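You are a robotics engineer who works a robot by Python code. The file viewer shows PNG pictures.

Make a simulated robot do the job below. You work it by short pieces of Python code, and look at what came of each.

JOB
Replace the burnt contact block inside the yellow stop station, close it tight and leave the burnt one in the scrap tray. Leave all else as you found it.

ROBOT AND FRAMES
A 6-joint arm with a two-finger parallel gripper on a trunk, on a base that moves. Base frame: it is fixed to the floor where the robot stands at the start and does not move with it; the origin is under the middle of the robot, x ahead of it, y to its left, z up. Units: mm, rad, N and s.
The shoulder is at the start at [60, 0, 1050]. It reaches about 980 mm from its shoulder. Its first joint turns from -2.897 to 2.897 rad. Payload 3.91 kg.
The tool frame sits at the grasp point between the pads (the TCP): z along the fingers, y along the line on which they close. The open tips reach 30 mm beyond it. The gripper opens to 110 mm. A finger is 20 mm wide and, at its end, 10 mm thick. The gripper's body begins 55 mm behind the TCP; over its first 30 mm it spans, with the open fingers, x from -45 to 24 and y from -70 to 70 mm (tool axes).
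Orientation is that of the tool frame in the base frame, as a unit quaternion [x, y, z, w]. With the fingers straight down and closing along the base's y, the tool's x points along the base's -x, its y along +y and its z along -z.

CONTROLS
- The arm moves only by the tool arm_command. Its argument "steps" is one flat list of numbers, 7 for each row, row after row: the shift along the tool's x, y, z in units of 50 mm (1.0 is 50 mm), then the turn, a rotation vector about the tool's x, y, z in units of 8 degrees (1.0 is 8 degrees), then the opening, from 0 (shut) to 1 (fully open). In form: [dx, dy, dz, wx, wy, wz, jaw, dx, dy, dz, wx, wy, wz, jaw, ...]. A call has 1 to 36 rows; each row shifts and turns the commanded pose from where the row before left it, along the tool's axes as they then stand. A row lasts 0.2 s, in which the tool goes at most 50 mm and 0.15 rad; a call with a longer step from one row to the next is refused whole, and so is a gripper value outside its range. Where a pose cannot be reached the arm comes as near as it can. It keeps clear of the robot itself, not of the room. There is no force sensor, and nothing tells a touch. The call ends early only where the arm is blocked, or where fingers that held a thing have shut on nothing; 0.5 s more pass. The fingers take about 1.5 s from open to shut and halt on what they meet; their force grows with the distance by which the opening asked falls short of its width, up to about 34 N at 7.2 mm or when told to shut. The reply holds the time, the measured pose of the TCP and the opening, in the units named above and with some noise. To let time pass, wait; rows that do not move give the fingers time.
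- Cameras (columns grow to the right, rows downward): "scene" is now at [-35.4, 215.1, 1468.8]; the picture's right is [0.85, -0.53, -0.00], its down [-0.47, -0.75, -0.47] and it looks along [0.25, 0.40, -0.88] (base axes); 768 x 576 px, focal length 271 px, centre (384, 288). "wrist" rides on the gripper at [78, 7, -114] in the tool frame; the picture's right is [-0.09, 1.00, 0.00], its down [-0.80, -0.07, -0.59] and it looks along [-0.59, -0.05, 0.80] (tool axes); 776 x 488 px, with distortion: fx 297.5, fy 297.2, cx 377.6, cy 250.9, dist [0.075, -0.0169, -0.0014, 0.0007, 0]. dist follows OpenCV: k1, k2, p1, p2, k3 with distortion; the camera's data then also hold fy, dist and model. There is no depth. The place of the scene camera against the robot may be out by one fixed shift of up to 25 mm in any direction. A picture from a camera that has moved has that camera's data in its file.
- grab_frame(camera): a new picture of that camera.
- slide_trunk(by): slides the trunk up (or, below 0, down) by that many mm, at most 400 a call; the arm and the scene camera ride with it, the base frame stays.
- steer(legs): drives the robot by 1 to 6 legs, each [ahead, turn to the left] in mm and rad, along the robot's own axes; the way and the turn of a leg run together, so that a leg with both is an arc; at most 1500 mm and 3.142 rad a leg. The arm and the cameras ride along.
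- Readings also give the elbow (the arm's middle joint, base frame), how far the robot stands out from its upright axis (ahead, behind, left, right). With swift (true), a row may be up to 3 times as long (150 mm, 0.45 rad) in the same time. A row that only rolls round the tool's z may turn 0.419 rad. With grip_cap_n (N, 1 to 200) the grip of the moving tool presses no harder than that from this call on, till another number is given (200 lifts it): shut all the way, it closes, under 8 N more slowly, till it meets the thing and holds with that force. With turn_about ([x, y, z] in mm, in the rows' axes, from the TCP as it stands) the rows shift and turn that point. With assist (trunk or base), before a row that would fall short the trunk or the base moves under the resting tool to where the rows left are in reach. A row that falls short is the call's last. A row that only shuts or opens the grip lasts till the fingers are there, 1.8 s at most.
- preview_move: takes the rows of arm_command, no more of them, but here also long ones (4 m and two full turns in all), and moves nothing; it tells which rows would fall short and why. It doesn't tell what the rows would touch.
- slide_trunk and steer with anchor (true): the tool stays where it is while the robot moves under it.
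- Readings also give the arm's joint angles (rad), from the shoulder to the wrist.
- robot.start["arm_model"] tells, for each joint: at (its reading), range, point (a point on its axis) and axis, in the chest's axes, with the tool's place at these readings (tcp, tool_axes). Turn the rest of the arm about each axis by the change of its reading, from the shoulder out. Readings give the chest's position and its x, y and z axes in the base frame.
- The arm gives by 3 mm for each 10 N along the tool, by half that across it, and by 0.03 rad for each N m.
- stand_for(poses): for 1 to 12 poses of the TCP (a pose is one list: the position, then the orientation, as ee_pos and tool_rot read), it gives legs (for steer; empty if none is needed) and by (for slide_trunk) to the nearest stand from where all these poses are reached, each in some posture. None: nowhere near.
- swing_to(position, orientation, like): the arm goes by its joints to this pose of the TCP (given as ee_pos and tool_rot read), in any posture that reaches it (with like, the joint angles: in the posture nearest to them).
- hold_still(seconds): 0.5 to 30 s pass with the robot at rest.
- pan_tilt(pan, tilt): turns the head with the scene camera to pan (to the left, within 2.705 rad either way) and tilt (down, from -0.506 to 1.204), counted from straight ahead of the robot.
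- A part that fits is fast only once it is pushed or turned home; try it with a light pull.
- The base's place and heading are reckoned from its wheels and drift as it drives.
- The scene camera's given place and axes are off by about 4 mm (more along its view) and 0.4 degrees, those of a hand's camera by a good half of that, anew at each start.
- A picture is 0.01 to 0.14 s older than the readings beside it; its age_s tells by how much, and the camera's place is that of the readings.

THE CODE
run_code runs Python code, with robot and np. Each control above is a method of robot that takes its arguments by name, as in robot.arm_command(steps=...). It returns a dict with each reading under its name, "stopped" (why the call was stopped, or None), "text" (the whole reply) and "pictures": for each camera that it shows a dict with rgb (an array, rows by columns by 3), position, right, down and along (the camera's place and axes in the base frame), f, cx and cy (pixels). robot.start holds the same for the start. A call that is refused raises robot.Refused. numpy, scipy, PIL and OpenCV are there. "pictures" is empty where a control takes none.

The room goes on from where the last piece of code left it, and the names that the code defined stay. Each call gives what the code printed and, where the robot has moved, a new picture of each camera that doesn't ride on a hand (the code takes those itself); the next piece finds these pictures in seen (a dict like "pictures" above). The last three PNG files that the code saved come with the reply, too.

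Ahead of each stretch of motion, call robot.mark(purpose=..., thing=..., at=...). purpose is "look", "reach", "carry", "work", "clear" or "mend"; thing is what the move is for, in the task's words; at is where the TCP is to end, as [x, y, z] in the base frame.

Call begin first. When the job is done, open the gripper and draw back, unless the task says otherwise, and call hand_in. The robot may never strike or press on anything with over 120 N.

Request:
begin()

```text
The code runs in /workdir/runs/start0.
clock: 0.0
ee_pos: [499.9, -6.0, 1031.3]
tool_rot: [0.001, 1.0, 0.0, 0.0]
finger_gap: 109.9
joint angles: [0.014, 0.216, 0.0, 2.011, 0.0, 0.915, -0.014]
elbow: [183.1, -0.6, 1431.4]
trunk travel left (down, up): [-475.0, 135.0]
robot x, y, heading: [-1.6, -2.2, -0.001]
stands out: [545.0, 260.0, 273.0, 263.0]
chest position: [0.3, 0.2, 1049.4]
chest axes: [[1.0, 0.0, -0.0001], [0.0, 1.0, 0.0], [0.0001, 0.0, 1.0]]
head pan, tilt: [1.009, 1.08]
at 0 s; pictures: scene
```

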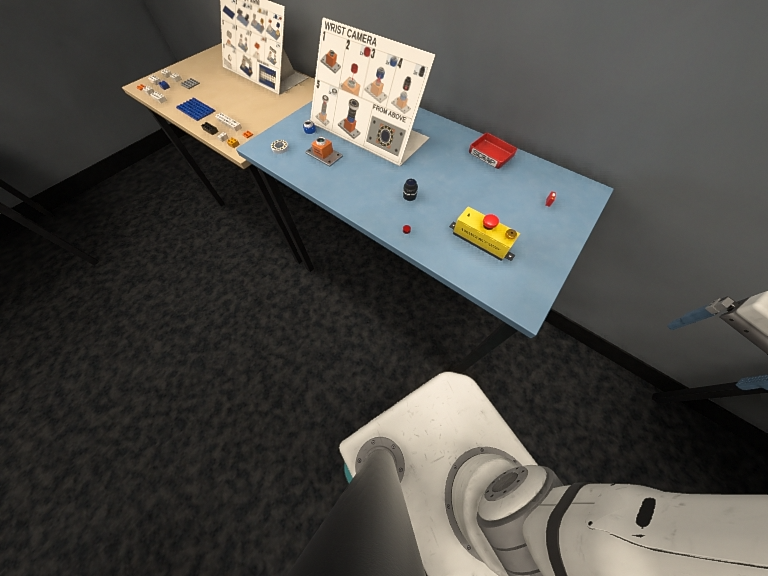

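```python
import numpy as np, cv2
from PIL import Image
print(robot.start.keys())
print(robot.start['text'])
print(robot.start['arm_model'])
p=robot.start['pictures']['scene']
print({k:v for k,v in p.items() if k!='rgb'})
im=Image.fromarray(p['rgb'])
im.crop((420,110,620,290)).resize((1200,1080),Image.BICUBIC).save('a.png')
w=robot.grab_frame(camera='wrist')
print(w['text'])
Image.fromarray(w['pictures']['wrist']['rgb']).save('w.png')
print({k:v for k,v in w['pictures']['wrist'].items() if k!='rgb'})
```

```text
dict_keys(['stopped', 'text', 'clock', 'ee_pos', 'tool_rot', 'finger_gap', 'joint angles', 'elbow', 'trunk travel left (down, up)', 'robot x, y, heading', 'stands out', 'chest position', 'chest axes', 'head pan, tilt', 'pictures', 'arm_model'])
clock: 0.0
ee_pos: [499.9, -6.0, 1031.3]
tool_rot: [0.001, 1.0, 0.0, 0.0]
finger_gap: 109.9
joint angles: [0.014, 0.216, 0.0, 2.011, 0.0, 0.915, -0.014]
elbow: [183.1, -0.6, 1431.4]
trunk travel left (down, up): [-475.0, 135.0]
robot x, y, heading: [-1.6, -2.2, -0.001]
stands out: [545.0, 260.0, 273.0, 263.0]
chest position: [0.3, 0.2, 1049.4]
chest axes: [[1.0, 0.0, -0.0001], [0.0, 1.0, 0.0], [0.0001, 0.0, 1.0]]
head pan, tilt: [1.009, 1.08]
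{'at': [0.01396, 0.2166, 0.0, 2.0101, 0.0, 0.9149, -0.01396], 'range': [[-2.86234, 2.86234], [-1.46608, 2.05949], [0.0, 0.0], [0.03491, 2.56563], [-2.86234, 2.86234], [-2.00713, 2.00713], [-3.00197, 3.00197]], 'point': [[59.9, 0.0, -159.8], [59.9, 0.0, 0.2], [85.7, -0.4, 117.4], [182.7, -1.8, 382.7], [299.6, -3.4, 340.5], [499.0, -6.2, 187.0], [499.0, -6.2, 117.0]], 'axis': [[0.0001, 0.0, -1.0], [0.014, 0.9999, 0.0], [0.0, 0.0, 0.0], [0.014, 0.9999, 0.0], [0.7925, -0.0111, -0.6098], [0.014, 0.9999, 0.0], [0.0001, 0.0, -1.0]], 'slides': [False, False, False, False, False, False, False], 'tcp': [499.0, -6.2, -18.0], 'tool_axes': [[-1.0, -0.0001, -0.0001], [-0.0001, 1.0, 0.0], [0.0001, 0.0, -1.0]]}
{'position': array([ -35.4,  215.1, 1468.8]), 'right': array([ 8.462e-01, -5.328e-01, -1.000e-04]), 'down': array([-0.47  , -0.7463, -0.4713]), 'along': array([ 0.2511,  0.3989, -0.882 ]), 'f': 270.8, 'cx': 384.0, 'cy': 288.0, 'age_s': 0.036}
taken
{'position': array([ 4.2120e+02, -6.0000e-01,  1.1451e+03]), 'right': array([ 0.0893,  0.996 , -0.0025]), 'down': array([ 0.8008, -0.0703,  0.5949]), 'along': array([ 0.5924, -0.0551, -0.8038]), 'f': 297.5, 'cx': 377.6, 'cy': 250.9, 'fy': 297.2, 'dist': array([ 0.075 , -0.0169, -0.0014,  0.0007,  0.    ]), 'model': 'radial', 'age_s': 0.032}
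at 0 s; pictures: a.png, w.png
```

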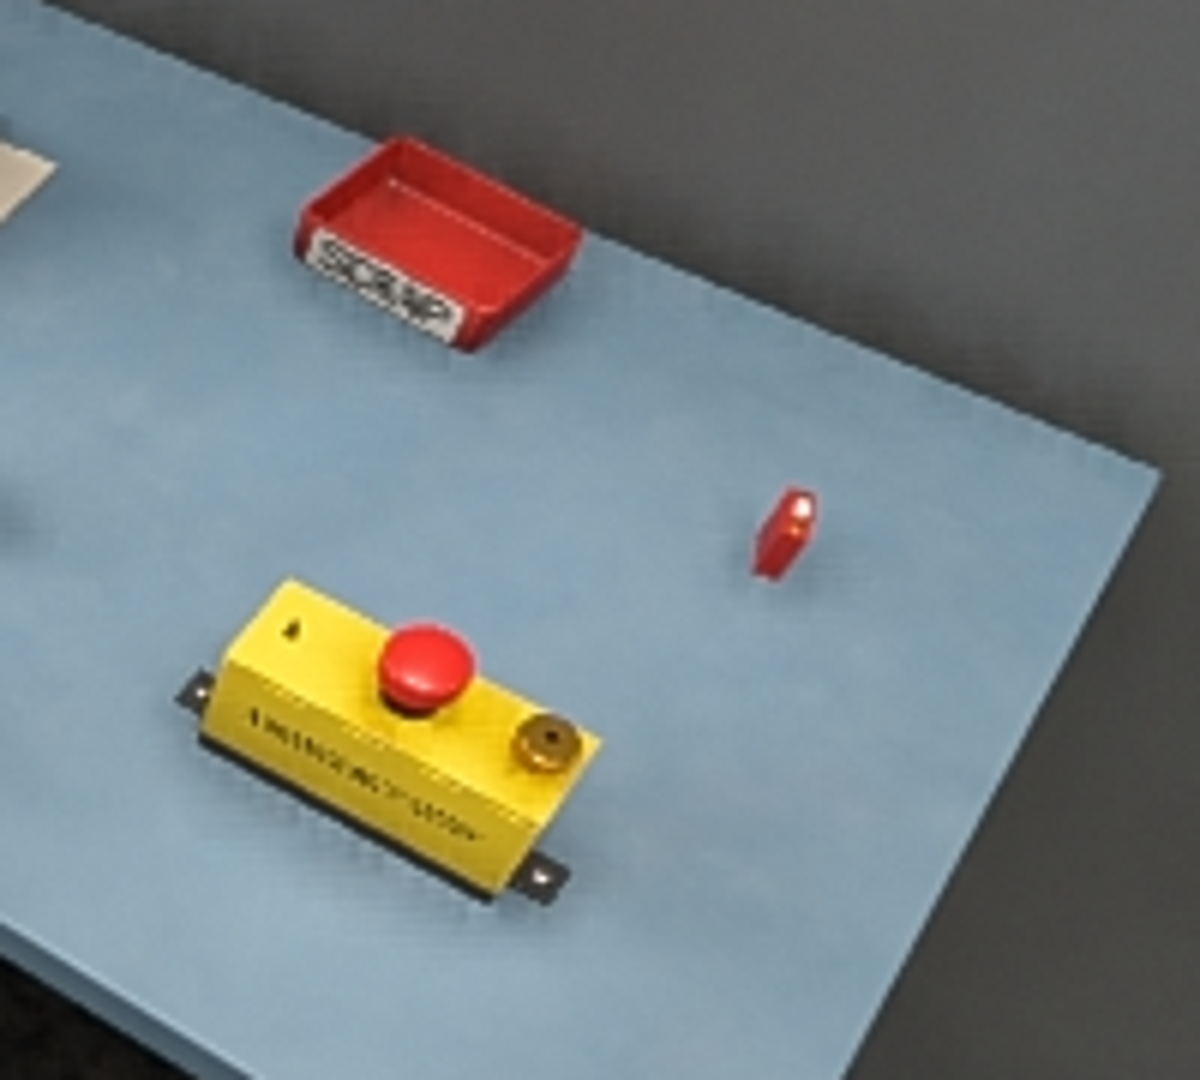

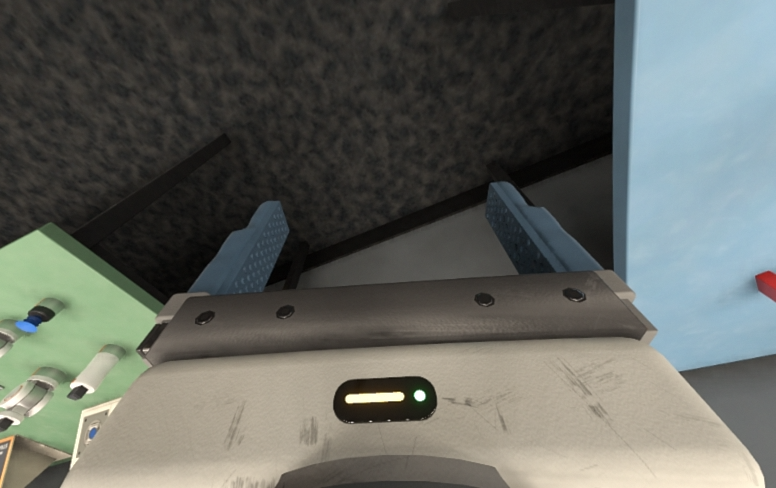

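```python
from scipy.spatial.transform import Rotation as Rot
def ray(p,u,v):
    if 'dist' in p:
        K=np.array([[p['f'],0,p['cx']],[0,p['fy'],p['cy']],[0,0,1]])
        x,y=cv2.undistortPoints(np.array([[[u,v]]],float),K,np.array(p['dist'],float))[0,0]
    else:
        x,y=(u-p['cx'])/p['f'],(v-p['cy'])/p['f']
    d=x*np.array(p['right'])+y*np.array(p['down'])+np.array(p['along'])
    return np.array(p['position'],float),d/np.linalg.norm(d)
def onz(p,u,v,z):
    o,d=ray(p,u,v); return o+d*(z-o[2])/d[2]
def proj(p,X):
    X=np.atleast_2d(np.array(X,float))-np.array(p['position'])
    c=np.stack([X@np.array(p['right']),X@np.array(p['down']),X@np.array(p['along'])],1)
    K=np.array([[p['f'],0,p['cx']],[0,p.get('fy',p['f']),p['cy']],[0,0,1]])
    uv,_=cv2.projectPoints(c,np.zeros(3),np.zeros(3),K,np.array(p.get('dist',np.zeros(5)),float))
    return uv[:,0,:]
def tri(obs):
    A=np.zeros((3,3));b=np.zeros(3);rs=[]
    for p,u,v in obs:
        o,d=ray(p,u,v);M=np.eye(3)-np.outer(d,d);A+=M;b+=M@o;rs.append((o,M))
    X=np.linalg.solve(A,b)
    return X,[round(float(np.linalg.norm(M@(X-o))),1) for o,M in rs]
def crop(p,box,s,name):
    im=Image.fromarray(p['rgb']).crop(box); im=im.resize((im.width*s,im.height*s),Image.BICUBIC); im.save(name)
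np.set_printoptions(precision=2,suppress=True)
S0=robot.start['pictures']['scene']; W0=w['pictures']['wrist']
print(tri([(S0,548.5,205),(W0,758,280)]))
for z in (700,750,800,850):
    print(z,[onz(S0,u,v,z) for u,v in [(534,334),(613,188),(237,149)]],[onz(W0,u,v,z) for u,v in [(636,2),(627,270),(776,355),(690,368)]])
print(robot.grab_frame(camera='scene')['text'])
```

```text
(array([752.37, 478.71, 826.58]), [2.4, 2.4])
700 [array([476.  , 196.72, 700.  ]), array([1202.68,  458.25,  700.  ]), array([   4.24, 1501.81,  700.  ])] [array([435.2 , 282.08, 700.  ]), array([834.8 , 428.48, 700.  ]), array([1122.54,  840.73,  700.  ]), array([1165.93,  685.86,  700.  ])]
750 [array([442.74, 197.92, 750.  ]), array([1122.16,  442.43,  750.  ]), array([   1.66, 1418.13,  750.  ])] [array([433.63, 250.33, 750.  ]), array([788.34, 380.28, 750.  ]), array([1043.75,  746.22,  750.  ]), array([1082.27,  608.74,  750.  ])]
800 [array([409.48, 199.11, 800.  ]), array([1041.64,  426.62,  800.  ]), array([  -0.92, 1334.45,  800.  ])] [array([432.06, 218.57, 800.  ]), array([741.88, 332.08, 800.  ]), array([964.97, 651.71, 800.  ]), array([998.62, 531.63, 800.  ])]
850 [array([376.22, 200.31, 850.  ]), array([961.12, 410.81, 850.  ]), array([  -3.49, 1250.76,  850.  ])] [array([430.48, 186.82, 850.  ]), array([695.42, 283.88, 850.  ]), array([886.19, 557.2 , 850.  ]), array([914.96, 454.52, 850.  ])]
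taken
at 0 s; pictures: none, as the robot has not moved
```

```python
th=np.radians(19.8); A=np.array([np.cos(th),np.sin(th),0]); L=np.array([-np.sin(th),np.cos(th),0])
def al(X): return np.array([X@A,X@L,X[2]])
def c6(x,y): return 420+x/6-0.5,110+y/6-0.5
for n,(x,y),z in [('boltL',(201,693),824),('boltR',(541,877),824),('baseFL',(198,742),820),('baseFR',(490,905),820),('trayFL',(297,258),820),('trayFR',(472,352),820),('trayBL',(390,182),822),('trayBR',(545,262),822),('blk',(765,577),820)]:
    X=onz(S0,*c6(x,y),z);print(n,X,al(X))
for z in (860,870,880,890):
    print(z,[al(onz(S0,*c6(x,y),z)) for x,y in [(224,656),(535,832),(602,738),(289,577)]])
for z in (850,890,950):
    print([onz(S0,u,v,z) for u,v in [(447,372),(470,378),(340,445),(535,462)]])
def toolq(yaw,tilt=0):
    # yaw: heading the wrist camera looks toward
    return (Rot.from_euler('z',yaw)*Rot.from_euler('y',-tilt)*Rot.from_quat([0,1,0,0])).as_quat()
q=list(toolq(th))
r=robot.stand_for(poses=[[500,520,850]+q,[500,520,1000]+q,[720,730,870]+q,[720,730,950]+q,[760,480,850]+q])
print(r['text'])
crop(S0,(230,0,470,250),5,'a.png')
```

```text
boltL [445.5  579.72 824.  ] [615.54 394.54 824.  ]
boltR [511.11 403.09 824.  ] [617.44 206.13 824.  ]
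baseFL [426.76 557.6  820.  ] [590.41 380.07 820.  ]
baseFR [482.18 405.42 820.  ] [591.01 218.12 820.  ]
trayFL [719.5  822.62 820.  ] [955.61 530.26 820.  ]
trayFR [750.53 701.13 820.  ] [943.66 405.45 820.  ]
trayBL [816.72 846.7  822.  ] [1055.24  519.99  822.  ]
trayBR [843.69 736.56 822.  ] [1043.31  407.22  822.  ]
blk [757.93 483.04 820.  ] [876.75 197.75 820.  ]
860 [array([610.66, 387.84, 860.  ]), array([606.66, 219.91, 860.  ]), array([677.18, 219.27, 860.  ]), array([676.52, 389.  , 860.  ])]
870 [array([601.28, 385.  , 870.  ]), array([597.34, 219.82, 870.  ]), array([666.71, 219.19, 870.  ]), array([666.06, 386.14, 870.  ])]
880 [array([591.9 , 382.15, 880.  ]), array([588.03, 219.73, 880.  ]), array([656.24, 219.1 , 880.  ]), array([655.59, 383.27, 880.  ])]
890 [array([582.52, 379.3 , 890.  ]), array([578.71, 219.64, 890.  ]), array([645.76, 219.02, 890.  ]), array([645.13, 380.4 , 890.  ])]
[array([146.45, 241.25, 850.  ]), array([181.24, 204.18, 850.  ]), array([-120.5 ,  243.38,  850.  ]), array([184.44,  17.84, 850.  ])]
[array([134.7 , 239.56, 890.  ]), array([167.23, 204.88, 890.  ]), array([-115.  ,  241.55,  890.  ]), array([170.23,  30.59, 890.  ])]
[array([117.07, 237.02, 950.  ]), array([146.23, 205.94, 950.  ]), array([-106.75,  238.81,  950.  ]), array([148.91,  49.72, 950.  ])]
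legs: [[0.0, 1.293], [546.0, 0.0], [0.0, -1.293]]
by: -100.0
at 0 s; pictures: scene, a.png
```

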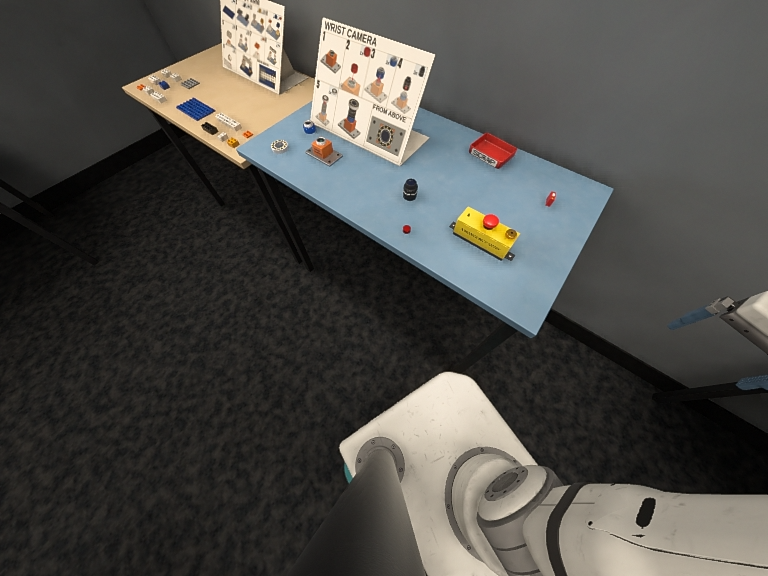

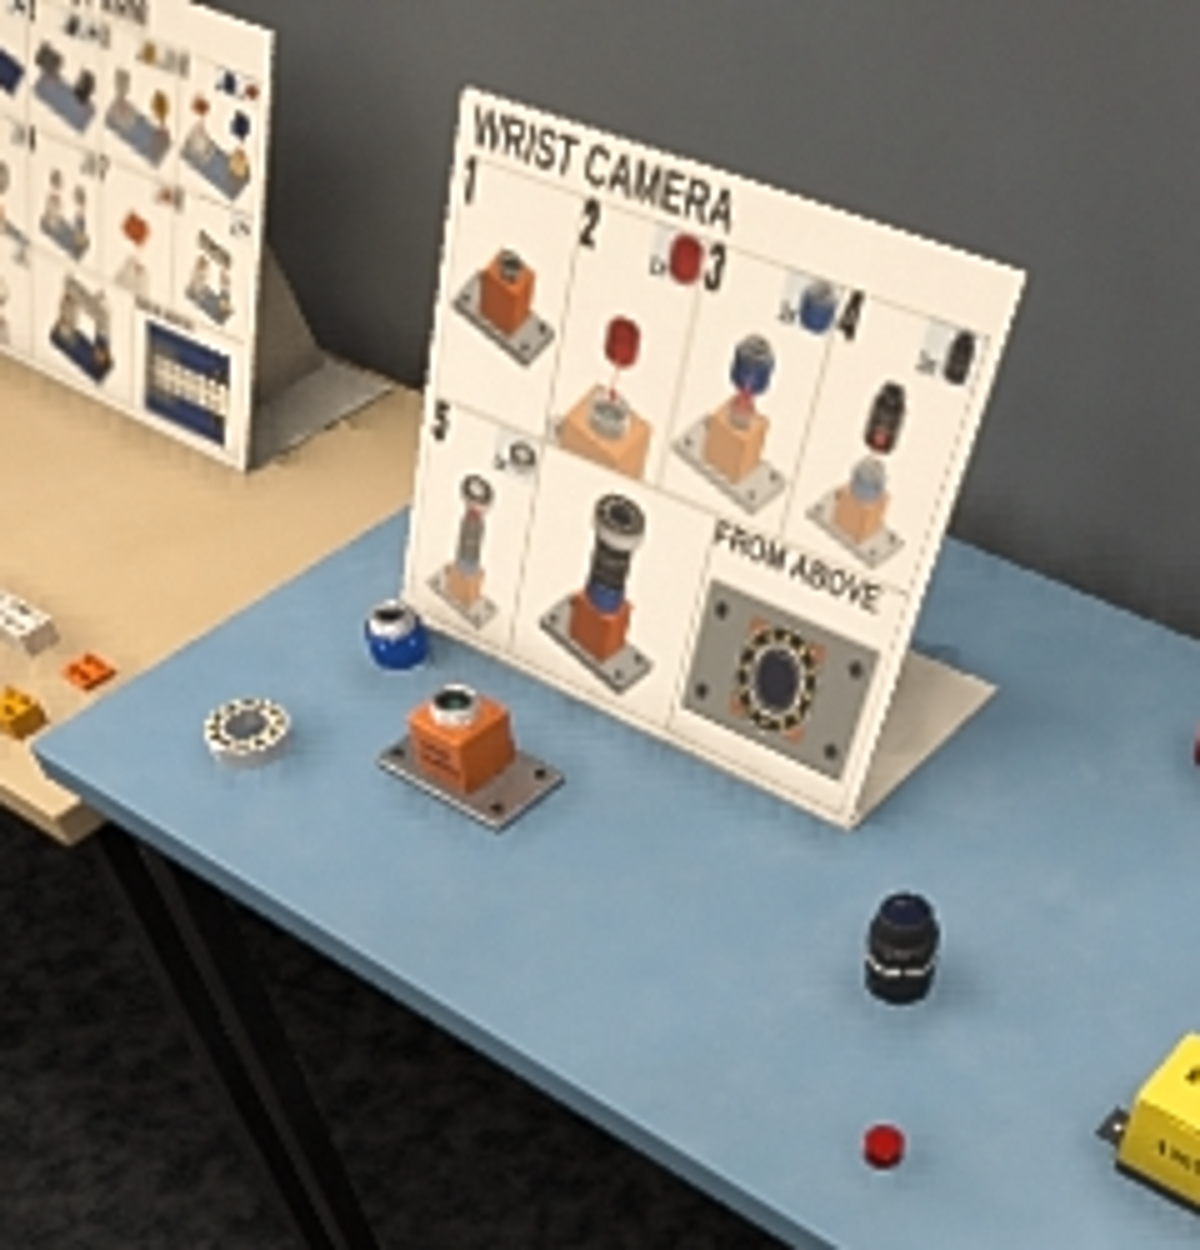

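```python
def P(a,l,z): return a*A+l*L+np.array([0,0,z])
robot.mark(purpose='reach',thing='yellow stop station',at=list(P(705,414,1031)))
r=robot.steer(legs=[[0,float(np.radians(98.8))],[304,0],[206.8,-1.379]])
print(r['text'])
robot.mark(purpose='look',thing='yellow stop station',at=list(map(float,r['ee_pos'])))
r=robot.pan_tilt(pan=-0.5,tilt=0.85)
print(r['text'])
W1=robot.grab_frame(camera='wrist')['pictures']['wrist']
Image.fromarray(W1['rgb']).save('w.png')
```

```text
clock: 10.8
ee_pos: [508.2, 625.7, 1031.6]
tool_rot: [-0.156, 0.988, 0.002, 0.001]
finger_gap: 109.9
joint angles: [0.017, 0.216, 0.0, 2.011, 0.002, 0.913, -0.017]
elbow: [205.1, 533.8, 1433.6]
trunk travel left (down, up): [-475.0, 135.0]
robot x, y, heading: [29.9, 473.7, 0.313]
stands out: [545.0, 260.0, 274.0, 263.0]
chest position: [30.3, 478.5, 1049.4]
chest axes: [[0.9515, 0.3076, -0.0005], [-0.3076, 0.9515, -0.0001], [0.0005, 0.0002, 1.0]]
head pan, tilt: [1.009, 1.08]
clock: 12.8
ee_pos: [508.0, 625.4, 1031.8]
tool_rot: [-0.156, 0.988, 0.002, 0.001]
finger_gap: 109.9
joint angles: [0.017, 0.216, 0.0, 2.011, 0.002, 0.913, -0.017]
elbow: [205.1, 533.8, 1433.6]
trunk travel left (down, up): [-475.0, 135.0]
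robot x, y, heading: [29.8, 473.8, 0.313]
stands out: [545.0, 260.0, 263.0, 263.0]
chest position: [29.9, 478.3, 1049.4]
chest axes: [[0.9516, 0.3073, -0.0001], [-0.3073, 0.9516, 0.0], [0.0001, 0.0001, 1.0]]
head pan, tilt: [-0.501, 0.85]
at 13 s; pictures: scene, w.png
```

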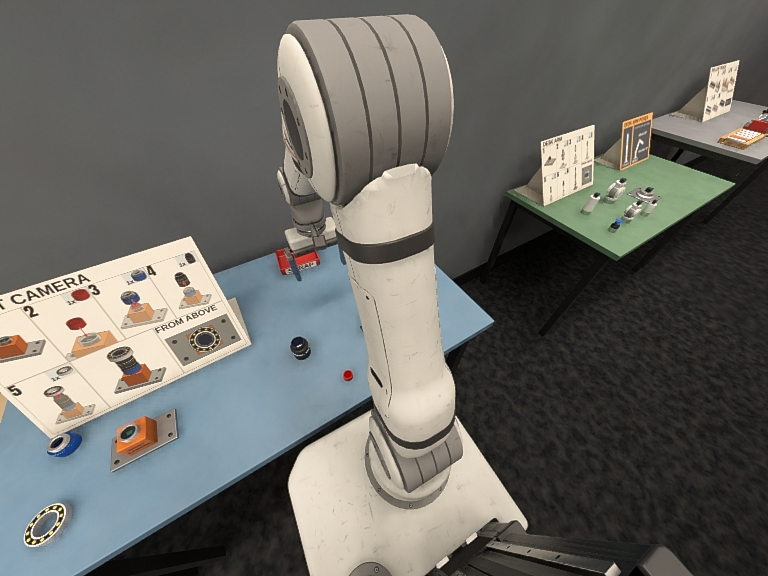

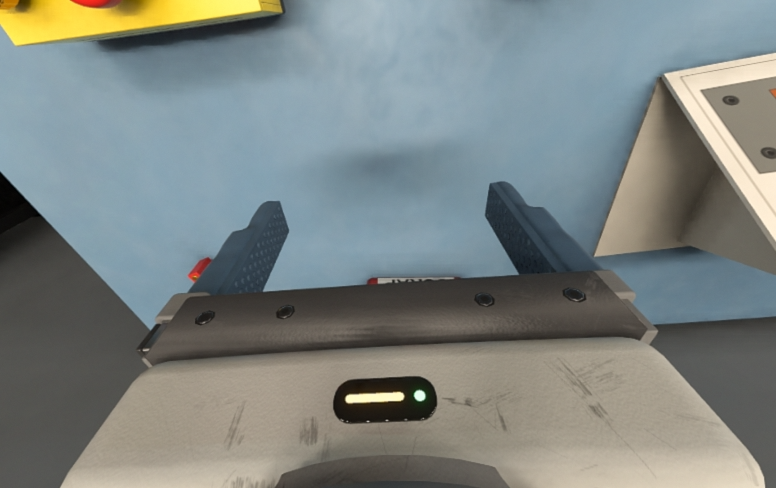

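```python
S1=seen['scene'];print({k:v for k,v in S1.items() if k!='rgb'})
# triangulate between S1 and W1 (same base place)
print('sign foot',tri([(S1,251,344),(W1,662,74)]))
print('sign back',tri([(S1,235,297),(W1,594,255)]))
print('S0-S1 sign foot',tri([(S1,251,344),(S0,400,165)]))
print('S0-S1 corner',tri([(S1,494,321),(S0,534,334)]))
for z in (810,820):
  print(z,[al(onz(S1,u,v,z)) for u,v in [(494,321),(368,398),(60,575),(440,268),(348,376)]])
  print([al(onz(W1,u,v,z)) for u,v in [(0,172),(145,326),(776,317),(650,325)]])
for z in (870,880):
  print([al(onz(W1,u,v,z)) for u,v in [(15,45),(262,12)]])
print(al(onz(W1,283,14,825)))
crop(W1,(0,0,320,120),4,'a.png')
```

```text
{'position': array([   5.4,  580. , 1488.7]), 'right': array([-0.19, -0.98,  0.  ]), 'down': array([-0.74,  0.14, -0.66]), 'along': array([ 0.65, -0.12, -0.75]), 'f': 270.8, 'cx': 384.0, 'cy': 288.0, 'age_s': 0.046}
sign foot (array([420.74, 850.42, 851.02]), [8.6, 8.6])
sign back (array([604.08, 926.93, 841.92]), [7.3, 7.3])
S0-S1 sign foot (array([425.2 , 853.98, 862.93]), [5.0, 5.0])
S0-S1 corner (array([367.54, 200.59, 863.72]), [0.4, 0.4])
810 [array([432.38,  22.67, 810.  ]), array([424.85, 457.65, 810.  ]), array([ 431.06, 1058.2 ,  810.  ]), array([695.05,  20.55, 810.  ]), array([500.57, 475.76, 810.  ])]
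[array([701.24,  -5.71, 810.  ]), array([965.16,  -3.42, 810.  ]), array([1058.35,  986.09,  810.  ]), array([1059.92,  813.6 ,  810.  ])]
820 [array([428.98,  30.35, 820.  ]), array([421.56, 458.92, 820.  ]), array([ 427.68, 1050.62,  820.  ]), array([687.78,  28.26, 820.  ]), array([496.16, 476.76, 820.  ])]
[array([698.56,   7.17, 820.  ]), array([954.57,   9.38, 820.  ]), array([1044.97,  969.24,  820.  ]), array([1046.49,  801.92,  820.  ])]
[array([599.49, 162.43, 870.  ]), array([598.05, 344.37, 870.  ])]
[array([599.94, 171.97, 880.  ]), array([598.56, 347.27, 880.  ])]
[598.68 347.78 825.  ]
at 13 s; pictures: a.png
```

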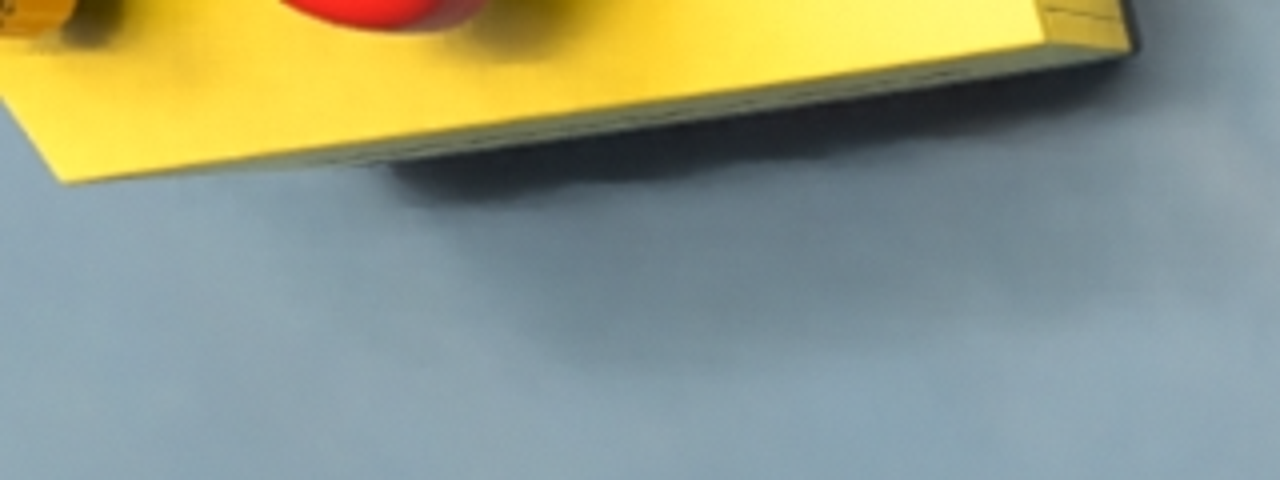

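```python
from scipy.spatial.transform import Slerp
last=r
cmd={'p':np.array(r['ee_pos'],float),'R':Rot.from_quat(r['tool_rot']),'g':110.0}
def TR(yawdeg,tilt=0): return Rot.from_quat(toolq(th+np.radians(yawdeg),np.radians(tilt)))
def state(r=None):
    r=r or last
    R=Rot.from_quat(r['tool_rot']).as_matrix()
    yaw=np.degrees(np.arctan2(-R[1,0],-R[0,0])-th)
    print('alz',al(np.array(r['ee_pos'])),'yaw %.1f'%yaw,'zaxis',np.round(al(R[:,2])*1000),'gap',r['finger_gap'],'j',r['joint angles'],'stopped',r['stopped'],'t',r['clock'])
def rows_for(poses,p0,R0):
    rows=[]
    for p,R,g in poses:
        d=R0.inv().apply(p-p0)/50; wv=(R0.inv()*R).as_rotvec()/np.radians(8)
        d[np.abs(d)<1e-7]=0; wv[np.abs(wv)<1e-7]=0
        rows.append(list(map(float,d))+list(map(float,wv))+[float(np.clip(g/110,0,1))]); p0,R0=p,R
    return rows
def seg(p0,R0,g0,p1,R1,g1,v=35,wmax=0.14):
    ang=(R0.inv()*R1).magnitude(); n=max(1,int(np.ceil(max(np.linalg.norm(p1-p0)/v,ang/wmax))))
    sl=Slerp([0,1],Rot.concatenate([R0,R1]))
    return [(p0+(p1-p0)*t,sl(t),g0+(g1-g0)*t) for t in np.linspace(0,1,n+1)[1:]]
def run(poses,preview=False,**kw):
    global last
    rows=rows_for(poses,cmd['p'],cmd['R'])
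    if preview:
        print(robot.preview_move(steps=sum(rows,[]))['text']);return
    for i in range(0,len(rows),36):
        last=robot.arm_command(steps=sum(rows[i:i+36],[]),**kw)
        if last['stopped']:
            print(last['text']); cmd.update(p=np.array(last['ee_pos'],float),R=Rot.from_quat(last['tool_rot']),g=poses[min(i+35,len(poses)-1)][2]); return last
    cmd.update(p=poses[-1][0],R=poses[-1][1],g=poses[-1][2]); state(); return last
def path(*wps):
    p,R,g=cmd['p'],cmd['R'],cmd['g'];out=[]
    for wp in wps:
        p1=wp.get('p',p);R1=wp.get('R',R);g1=wp.get('g',g)
        out+=seg(p,R,g,p1,R1,g1,wp.get('v',35),wp.get('w',0.14));p,R,g=p1,R1,g1
    return out
def go(*wps,**kw): return run(path(*wps),**kw)
W={}
def shot(n,save=True,k=4):
    ps=[robot.grab_frame(camera='wrist')['pictures']['wrist'] for _ in range(k)]
    p=dict(ps[-1]); p['rgb']=np.mean([q['rgb'] for q in ps],0).round().astype(np.uint8)
    for key in ('position','right','down','along'): p[key]=np.mean([q[key] for q in ps],0)
    W[n]=p
    if save: Image.fromarray(p['rgb']).resize((1552,976),Image.BICUBIC).save(f'w{n}.png')
    return p
def mark(purpose,thing,p): robot.mark(purpose=purpose,thing=thing,at=[float(x) for x in p])
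mark('reach','thumb nut of the yellow stop station',P(570,218,945))
go(dict(p=P(595,290,1015),R=TR(-12),g=85))
print(last['text'])
shot(2);
```

```text
alz [ 594.18  290.93 1014.7 ] yaw -12.1 zaxis [   -2.    -1. -1000.] gap 84.9 j [0.37, 0.098, 0.0, 2.218, -0.003, 0.826, -0.192] stopped None t 14.3
clock: 14.3
ee_pos: [460.5, 475.0, 1014.7]
tool_rot: [-0.067, 0.998, -0.001, -0.001]
finger_gap: 84.9
joint angles: [0.37, 0.098, 0.0, 2.218, -0.003, 0.826, -0.192]
elbow: [163.3, 492.3, 1443.0]
joints allow a turn about the tool's z of: [3.142, -2.793]
trunk travel left (down, up): [-475.0, 135.0]
robot x, y, heading: [29.9, 473.8, 0.313]
stands out: [466.0, 260.0, 263.0, 263.0]
chest position: [30.0, 478.5, 1049.4]
chest axes: [[0.9516, 0.3073, -0.0002], [-0.3073, 0.9516, -0.0002], [0.0001, 0.0002, 1.0]]
head pan, tilt: [-0.501, 0.85]
at 14 s; pictures: scene, w2.png
```

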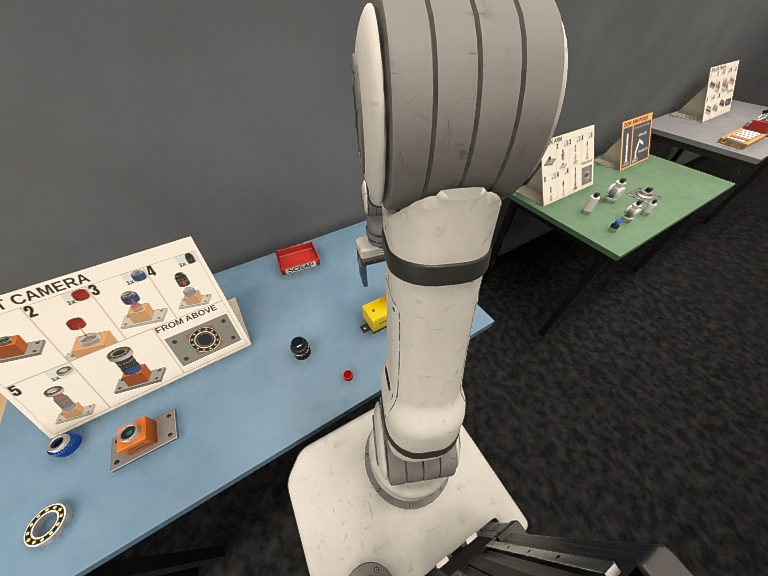

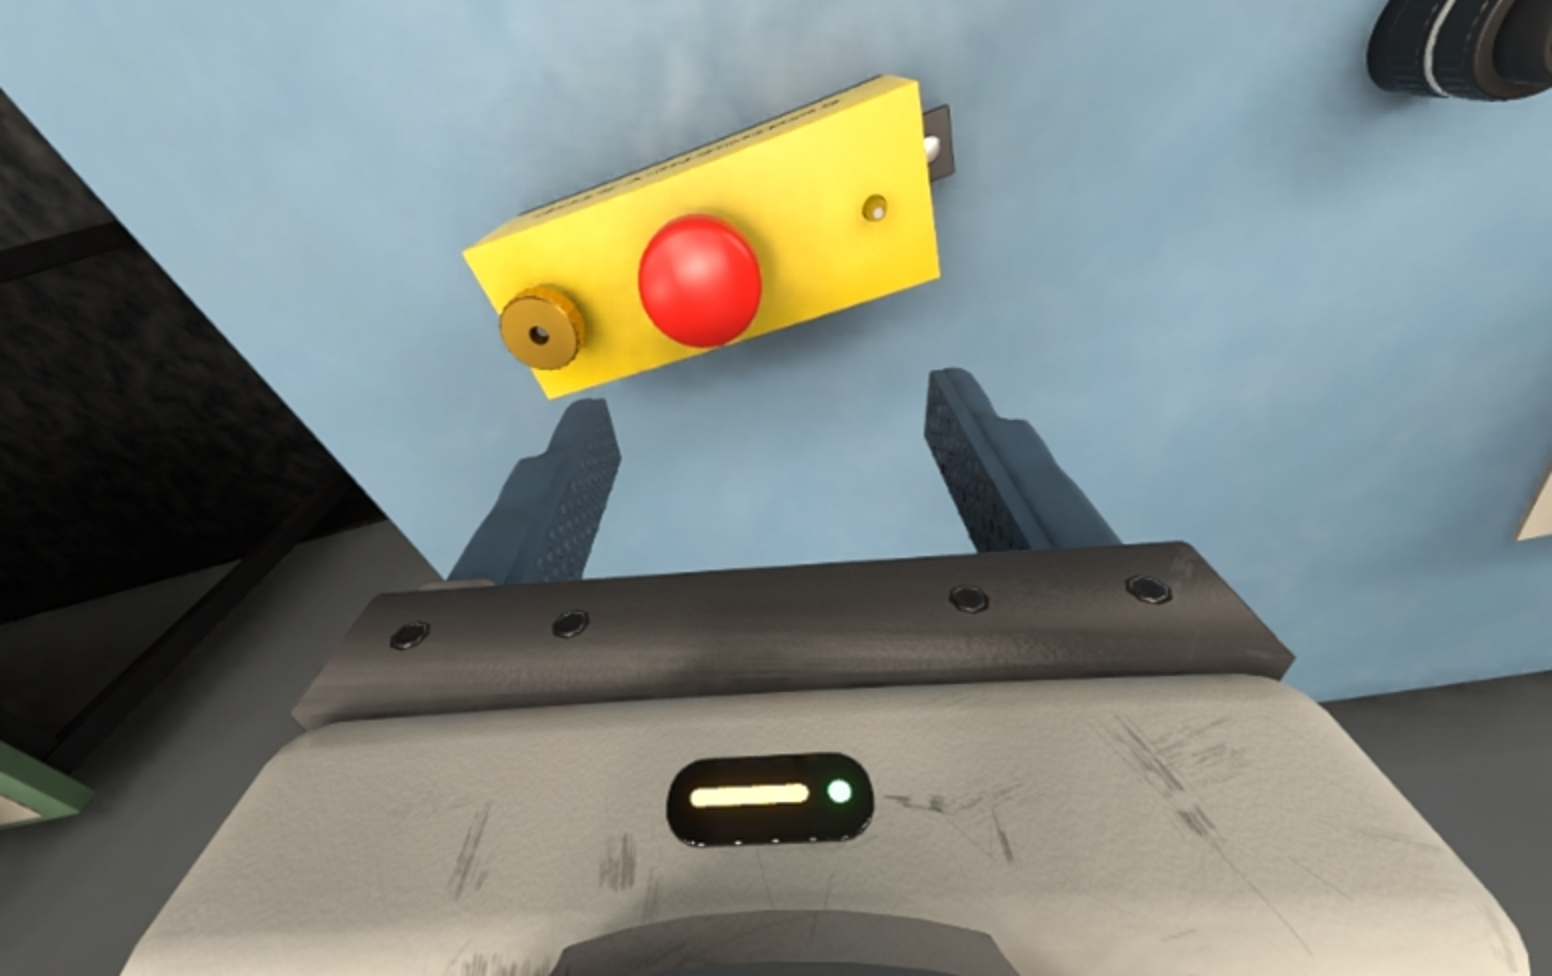

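```python
W[1]=W1
def o2(n,x,y): return (W[n],x/2-0.25,y/2-0.25)
def T(*obs):
    X,e=tri(obs); return al(X),e
print(T((W1,63/4-.4,183/4-.4),o2(2,550,399)))
print(T((W1,1045/4-.4,42/4-.4),o2(2,940,277)))
for z in (905,910,915):
    print(z,[al(onz(*o2(2,x,y),z)) for x,y in [(463,252),(550,399),(940,277),(918,82),(875,208)]])
for z in (925,930,935):print(al(onz(*o2(2,539,334),z)))
crop(W[2],(220,20,490,210),5,'a.png')
```

```text
(array([600.98, 197.74, 906.29]), [0.6, 0.6])
(array([598.68, 355.12, 907.17]), [0.5, 0.5])
905 [array([542.26, 196.91, 905.  ]), array([601.01, 197.55, 905.  ]), array([599.07, 355.84, 905.  ]), array([540.72, 355.27, 905.  ]), array([569.98, 337.49, 905.  ])]
910 [array([541.73, 199.49, 910.  ]), array([599.17, 200.12, 910.  ]), array([597.27, 354.87, 910.  ]), array([540.22, 354.31, 910.  ]), array([568.83, 336.93, 910.  ])]
915 [array([541.2 , 202.07, 915.  ]), array([597.32, 202.68, 915.  ]), array([595.47, 353.89, 915.  ]), array([539.72, 353.35, 915.  ]), array([567.67, 336.37, 915.  ])]
[570.39 216.56 925.  ]
[569.12 218.91 930.  ]
[567.84 221.26 935.  ]
at 14 s; pictures: a.png
```

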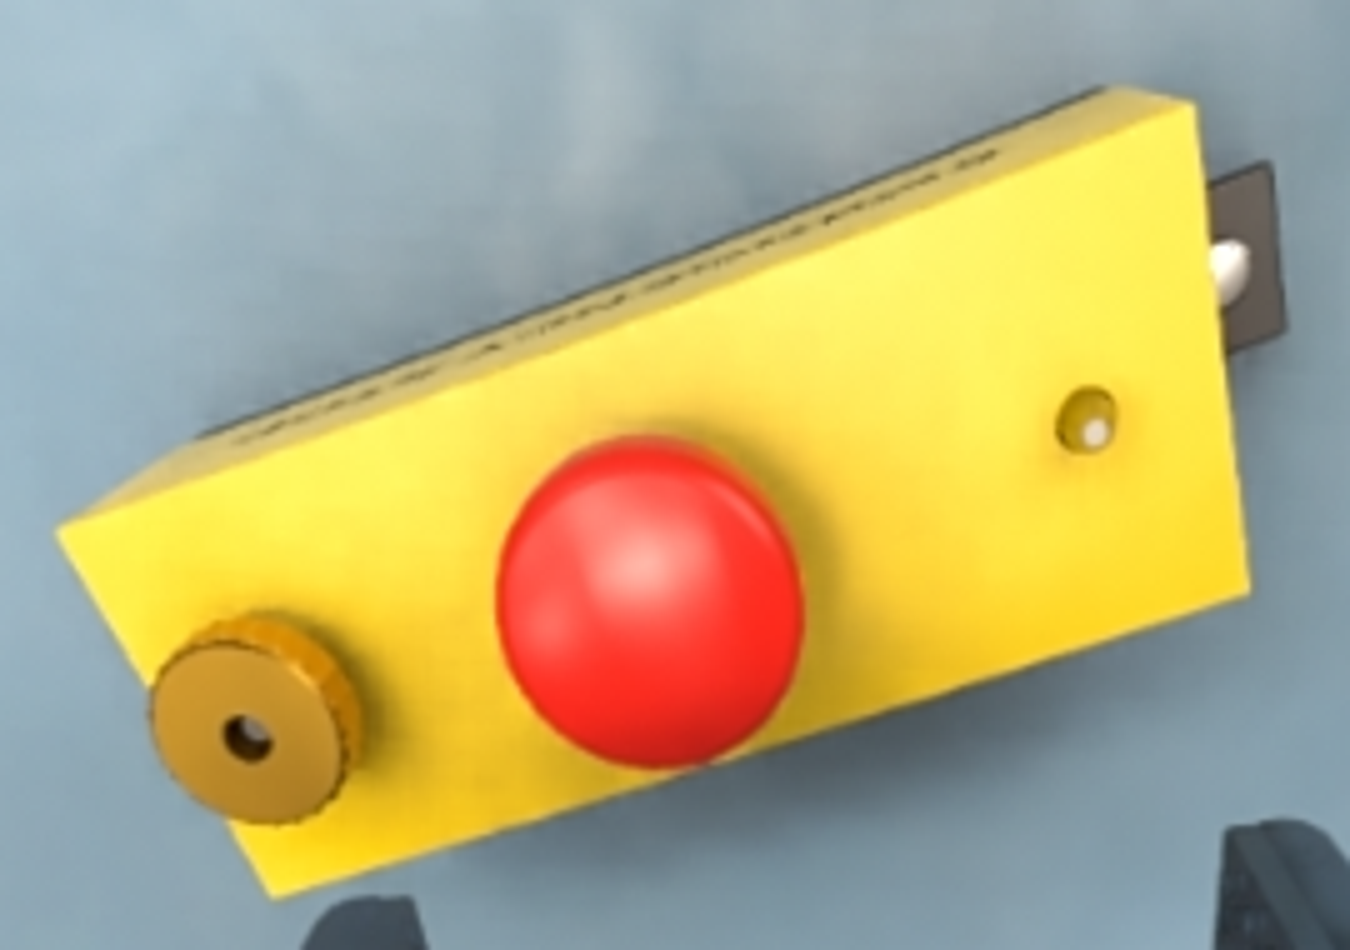

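```python
go(dict(p=P(570.6,216,992),R=TR(-100),g=55))
shot(3)
go(dict(p=P(570.6,216,972),R=TR(-190),g=42))
shot(4);print(last['text'])
```

```text
alz [569.   213.91 992.4 ] yaw -100.3 zaxis [   -4.    -0. -1000.] gap 54.9 j [0.578, 0.173, 0.0, 2.201, 0.0, 0.771, 1.14] stopped None t 16.8
alz [570.78 215.92 971.4 ] yaw -190.0 zaxis [    1.     4. -1000.] gap 42.4 j [0.574, 0.209, 0.0, 2.224, 0.002, 0.709, 2.707] stopped None t 19.6
clock: 19.6
ee_pos: [463.9, 396.5, 971.4]
tool_rot: [0.996, 0.085, 0.0, -0.002]
finger_gap: 42.4
joint angles: [0.574, 0.209, 0.0, 2.224, 0.002, 0.709, 2.707]
elbow: [205.1, 465.2, 1432.1]
joints allow a turn about the tool's z of: [0.175, -5.585]
trunk travel left (down, up): [-475.0, 135.0]
robot x, y, heading: [29.8, 473.8, 0.313]
stands out: [490.0, 260.0, 263.0, 270.0]
chest position: [29.9, 478.3, 1049.4]
chest axes: [[0.9516, 0.3073, -0.0001], [-0.3073, 0.9516, 0.0], [0.0001, 0.0, 1.0]]
head pan, tilt: [-0.501, 0.85]
at 20 s; pictures: scene, w3.png, w4.png
```

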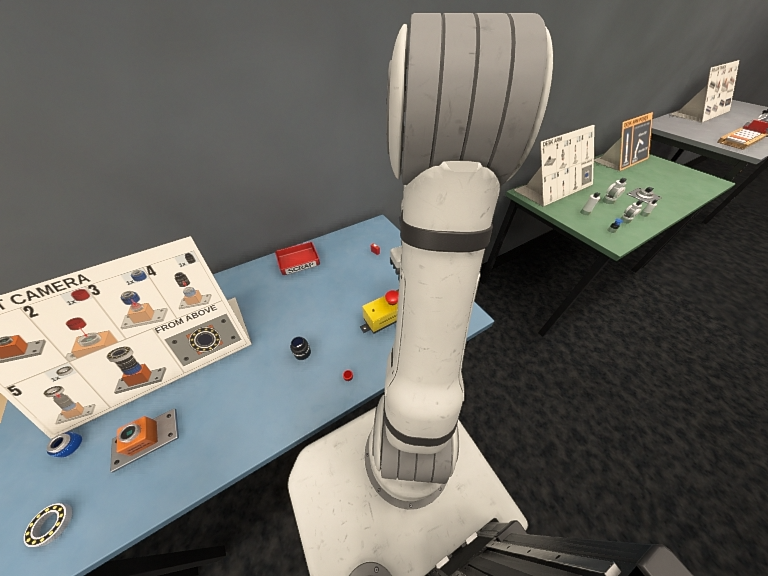

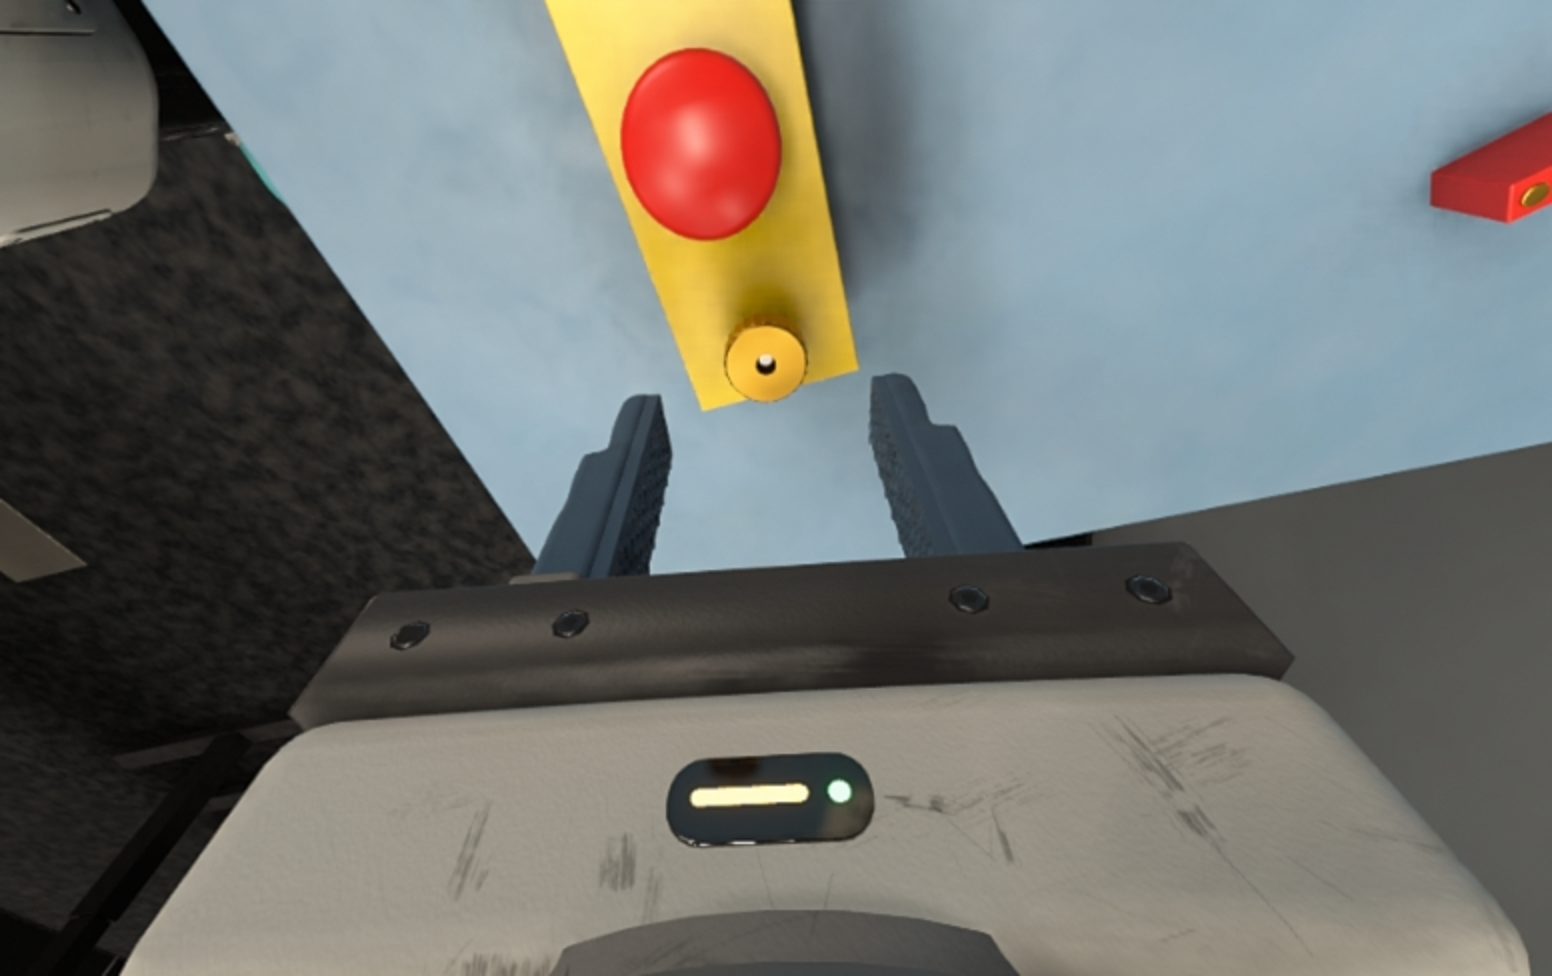

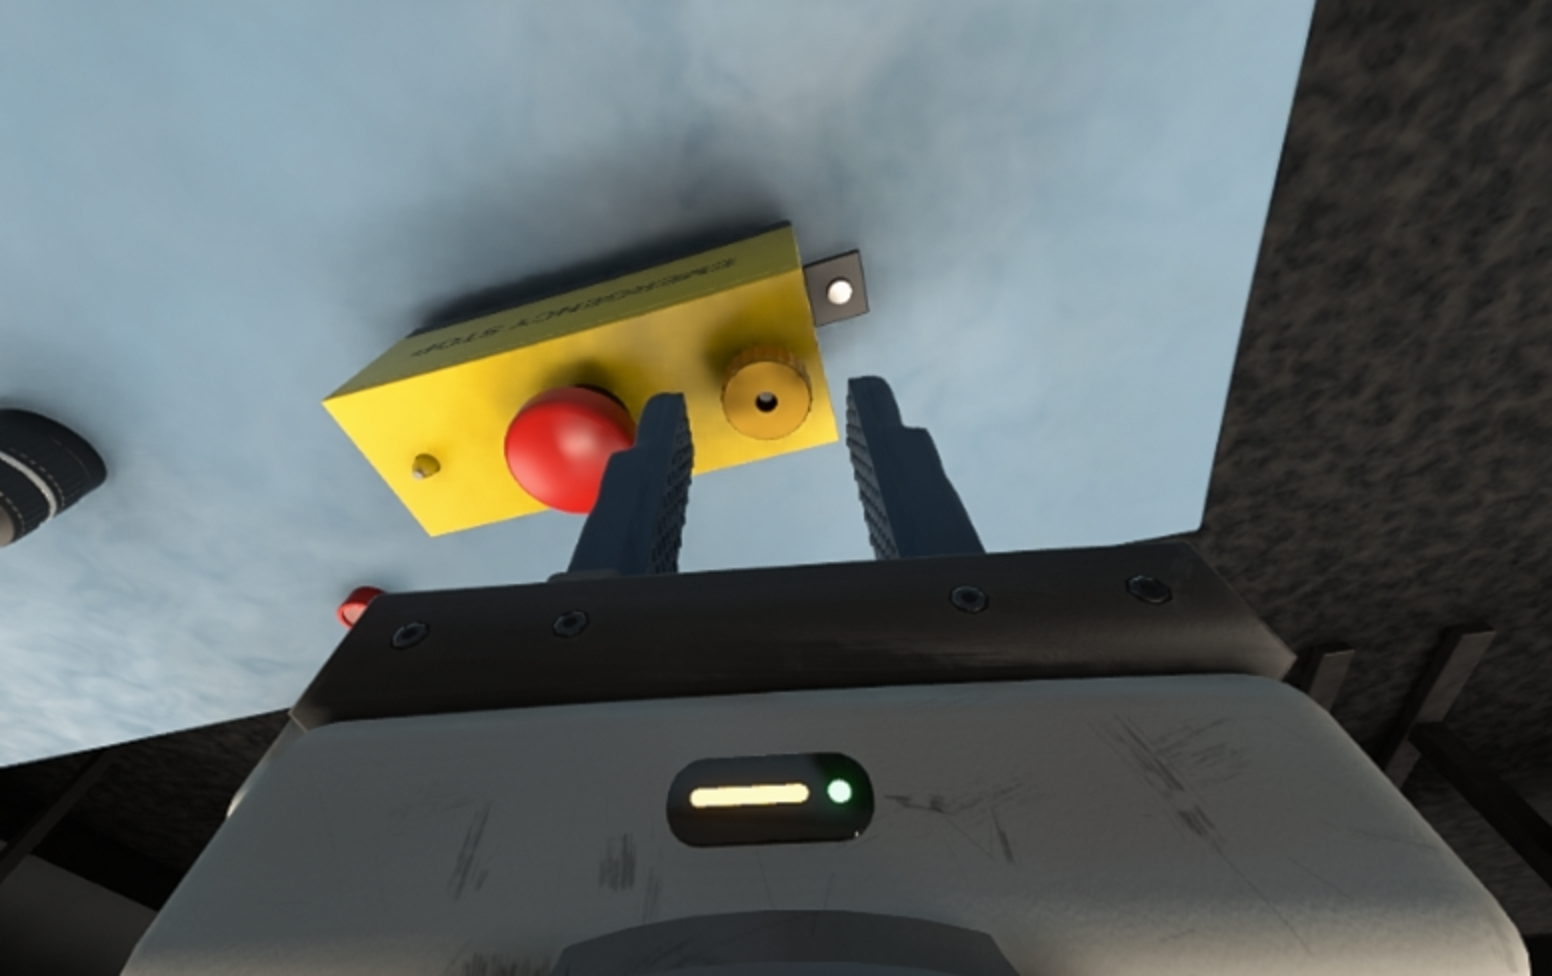

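```python
from PIL import ImageDraw
def tiles(items,name,half=20,s=10,cols=4,gamma=1.0):
    # items: (pic,u,v); each tile is centred on the given pixel, ticks each 5 px
    n=len(items);rows=(n+cols-1)//cols;sz=2*half*s
    im=Image.new('RGB',(min(cols,n)*sz,rows*sz))
    for i,(p,u,v) in enumerate(items):
        M=np.array([[1/s,0,u-half+0.5/s],[0,1/s,v-half+0.5/s]])
        t=cv2.warpAffine(p['rgb'],M,(sz,sz),flags=cv2.INTER_CUBIC|cv2.WARP_INVERSE_MAP)
        t=(255*(t/255.)**gamma).astype(np.uint8)
        t=Image.fromarray(t);d=ImageDraw.Draw(t);c=sz/2
        for k in range(-half,half+1,5):
            d.point((c+k*s,c),fill=(0,255,0));d.ellipse((c+k*s-1,c-1,c+k*s+1,c+1),fill=(255,0,255));d.ellipse((c-1,c+k*s-1,c+1,c+k*s+1),fill=(255,0,255))
        d.ellipse((c-2,c-2,c+2,c+2),fill=(0,255,0));d.text((3,3),'%d: %.1f %.1f'%(i,u,v),fill=(255,255,255));d.rectangle((0,0,sz,sz),outline=(0,0,0))
        im.paste(t,((i%cols)*sz,(i//cols)*sz))
    im.save(name)
F={'nut':[o2(2,539,334),o2(3,766,365),o2(4,766,402)],
'BR':[(W1,15.35,45.35),o2(2,550,399),o2(3,858,370),o2(4,800,266)],
'FR':[o2(2,463,252),o2(3,703,411),o2(4,838,441)],
'BL':[(W1,260.85,10.1),o2(2,940,277),o2(4,323,402)],
'FL':[o2(2,918,82),o2(4,432,536)],
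'pin':[o2(2,878,213),o2(4,419,472)]}
for k,v in F.items(): print(k,T(*v))
tiles(sum(F.values(),[]),'a.png',half=12,s=12,cols=6)
tiles(F['nut'],'b.png',half=35,s=8,cols=3,gamma=0.8)
crop(W[4],(260,160,520,310),6,'c.png')
```

```text
nut (array([569.49, 213.98, 926.26]), [3.0, 1.5, 2.4])
BR (array([599.39, 196.1 , 906.98]), [2.3, 2.5, 1.9, 3.1])
FR (array([541.14, 196.09, 909.97]), [3.1, 1.5, 2.4])
BL (array([596.86, 354.2 , 906.98]), [2.2, 1.8, 3.8])
FL (array([538.33, 352.4 , 908.87]), [2.9, 2.9])
pin (array([567.54, 335.22, 914.71]), [2.6, 2.6])
at 20 s; pictures: a.png, b.png, c.png
```

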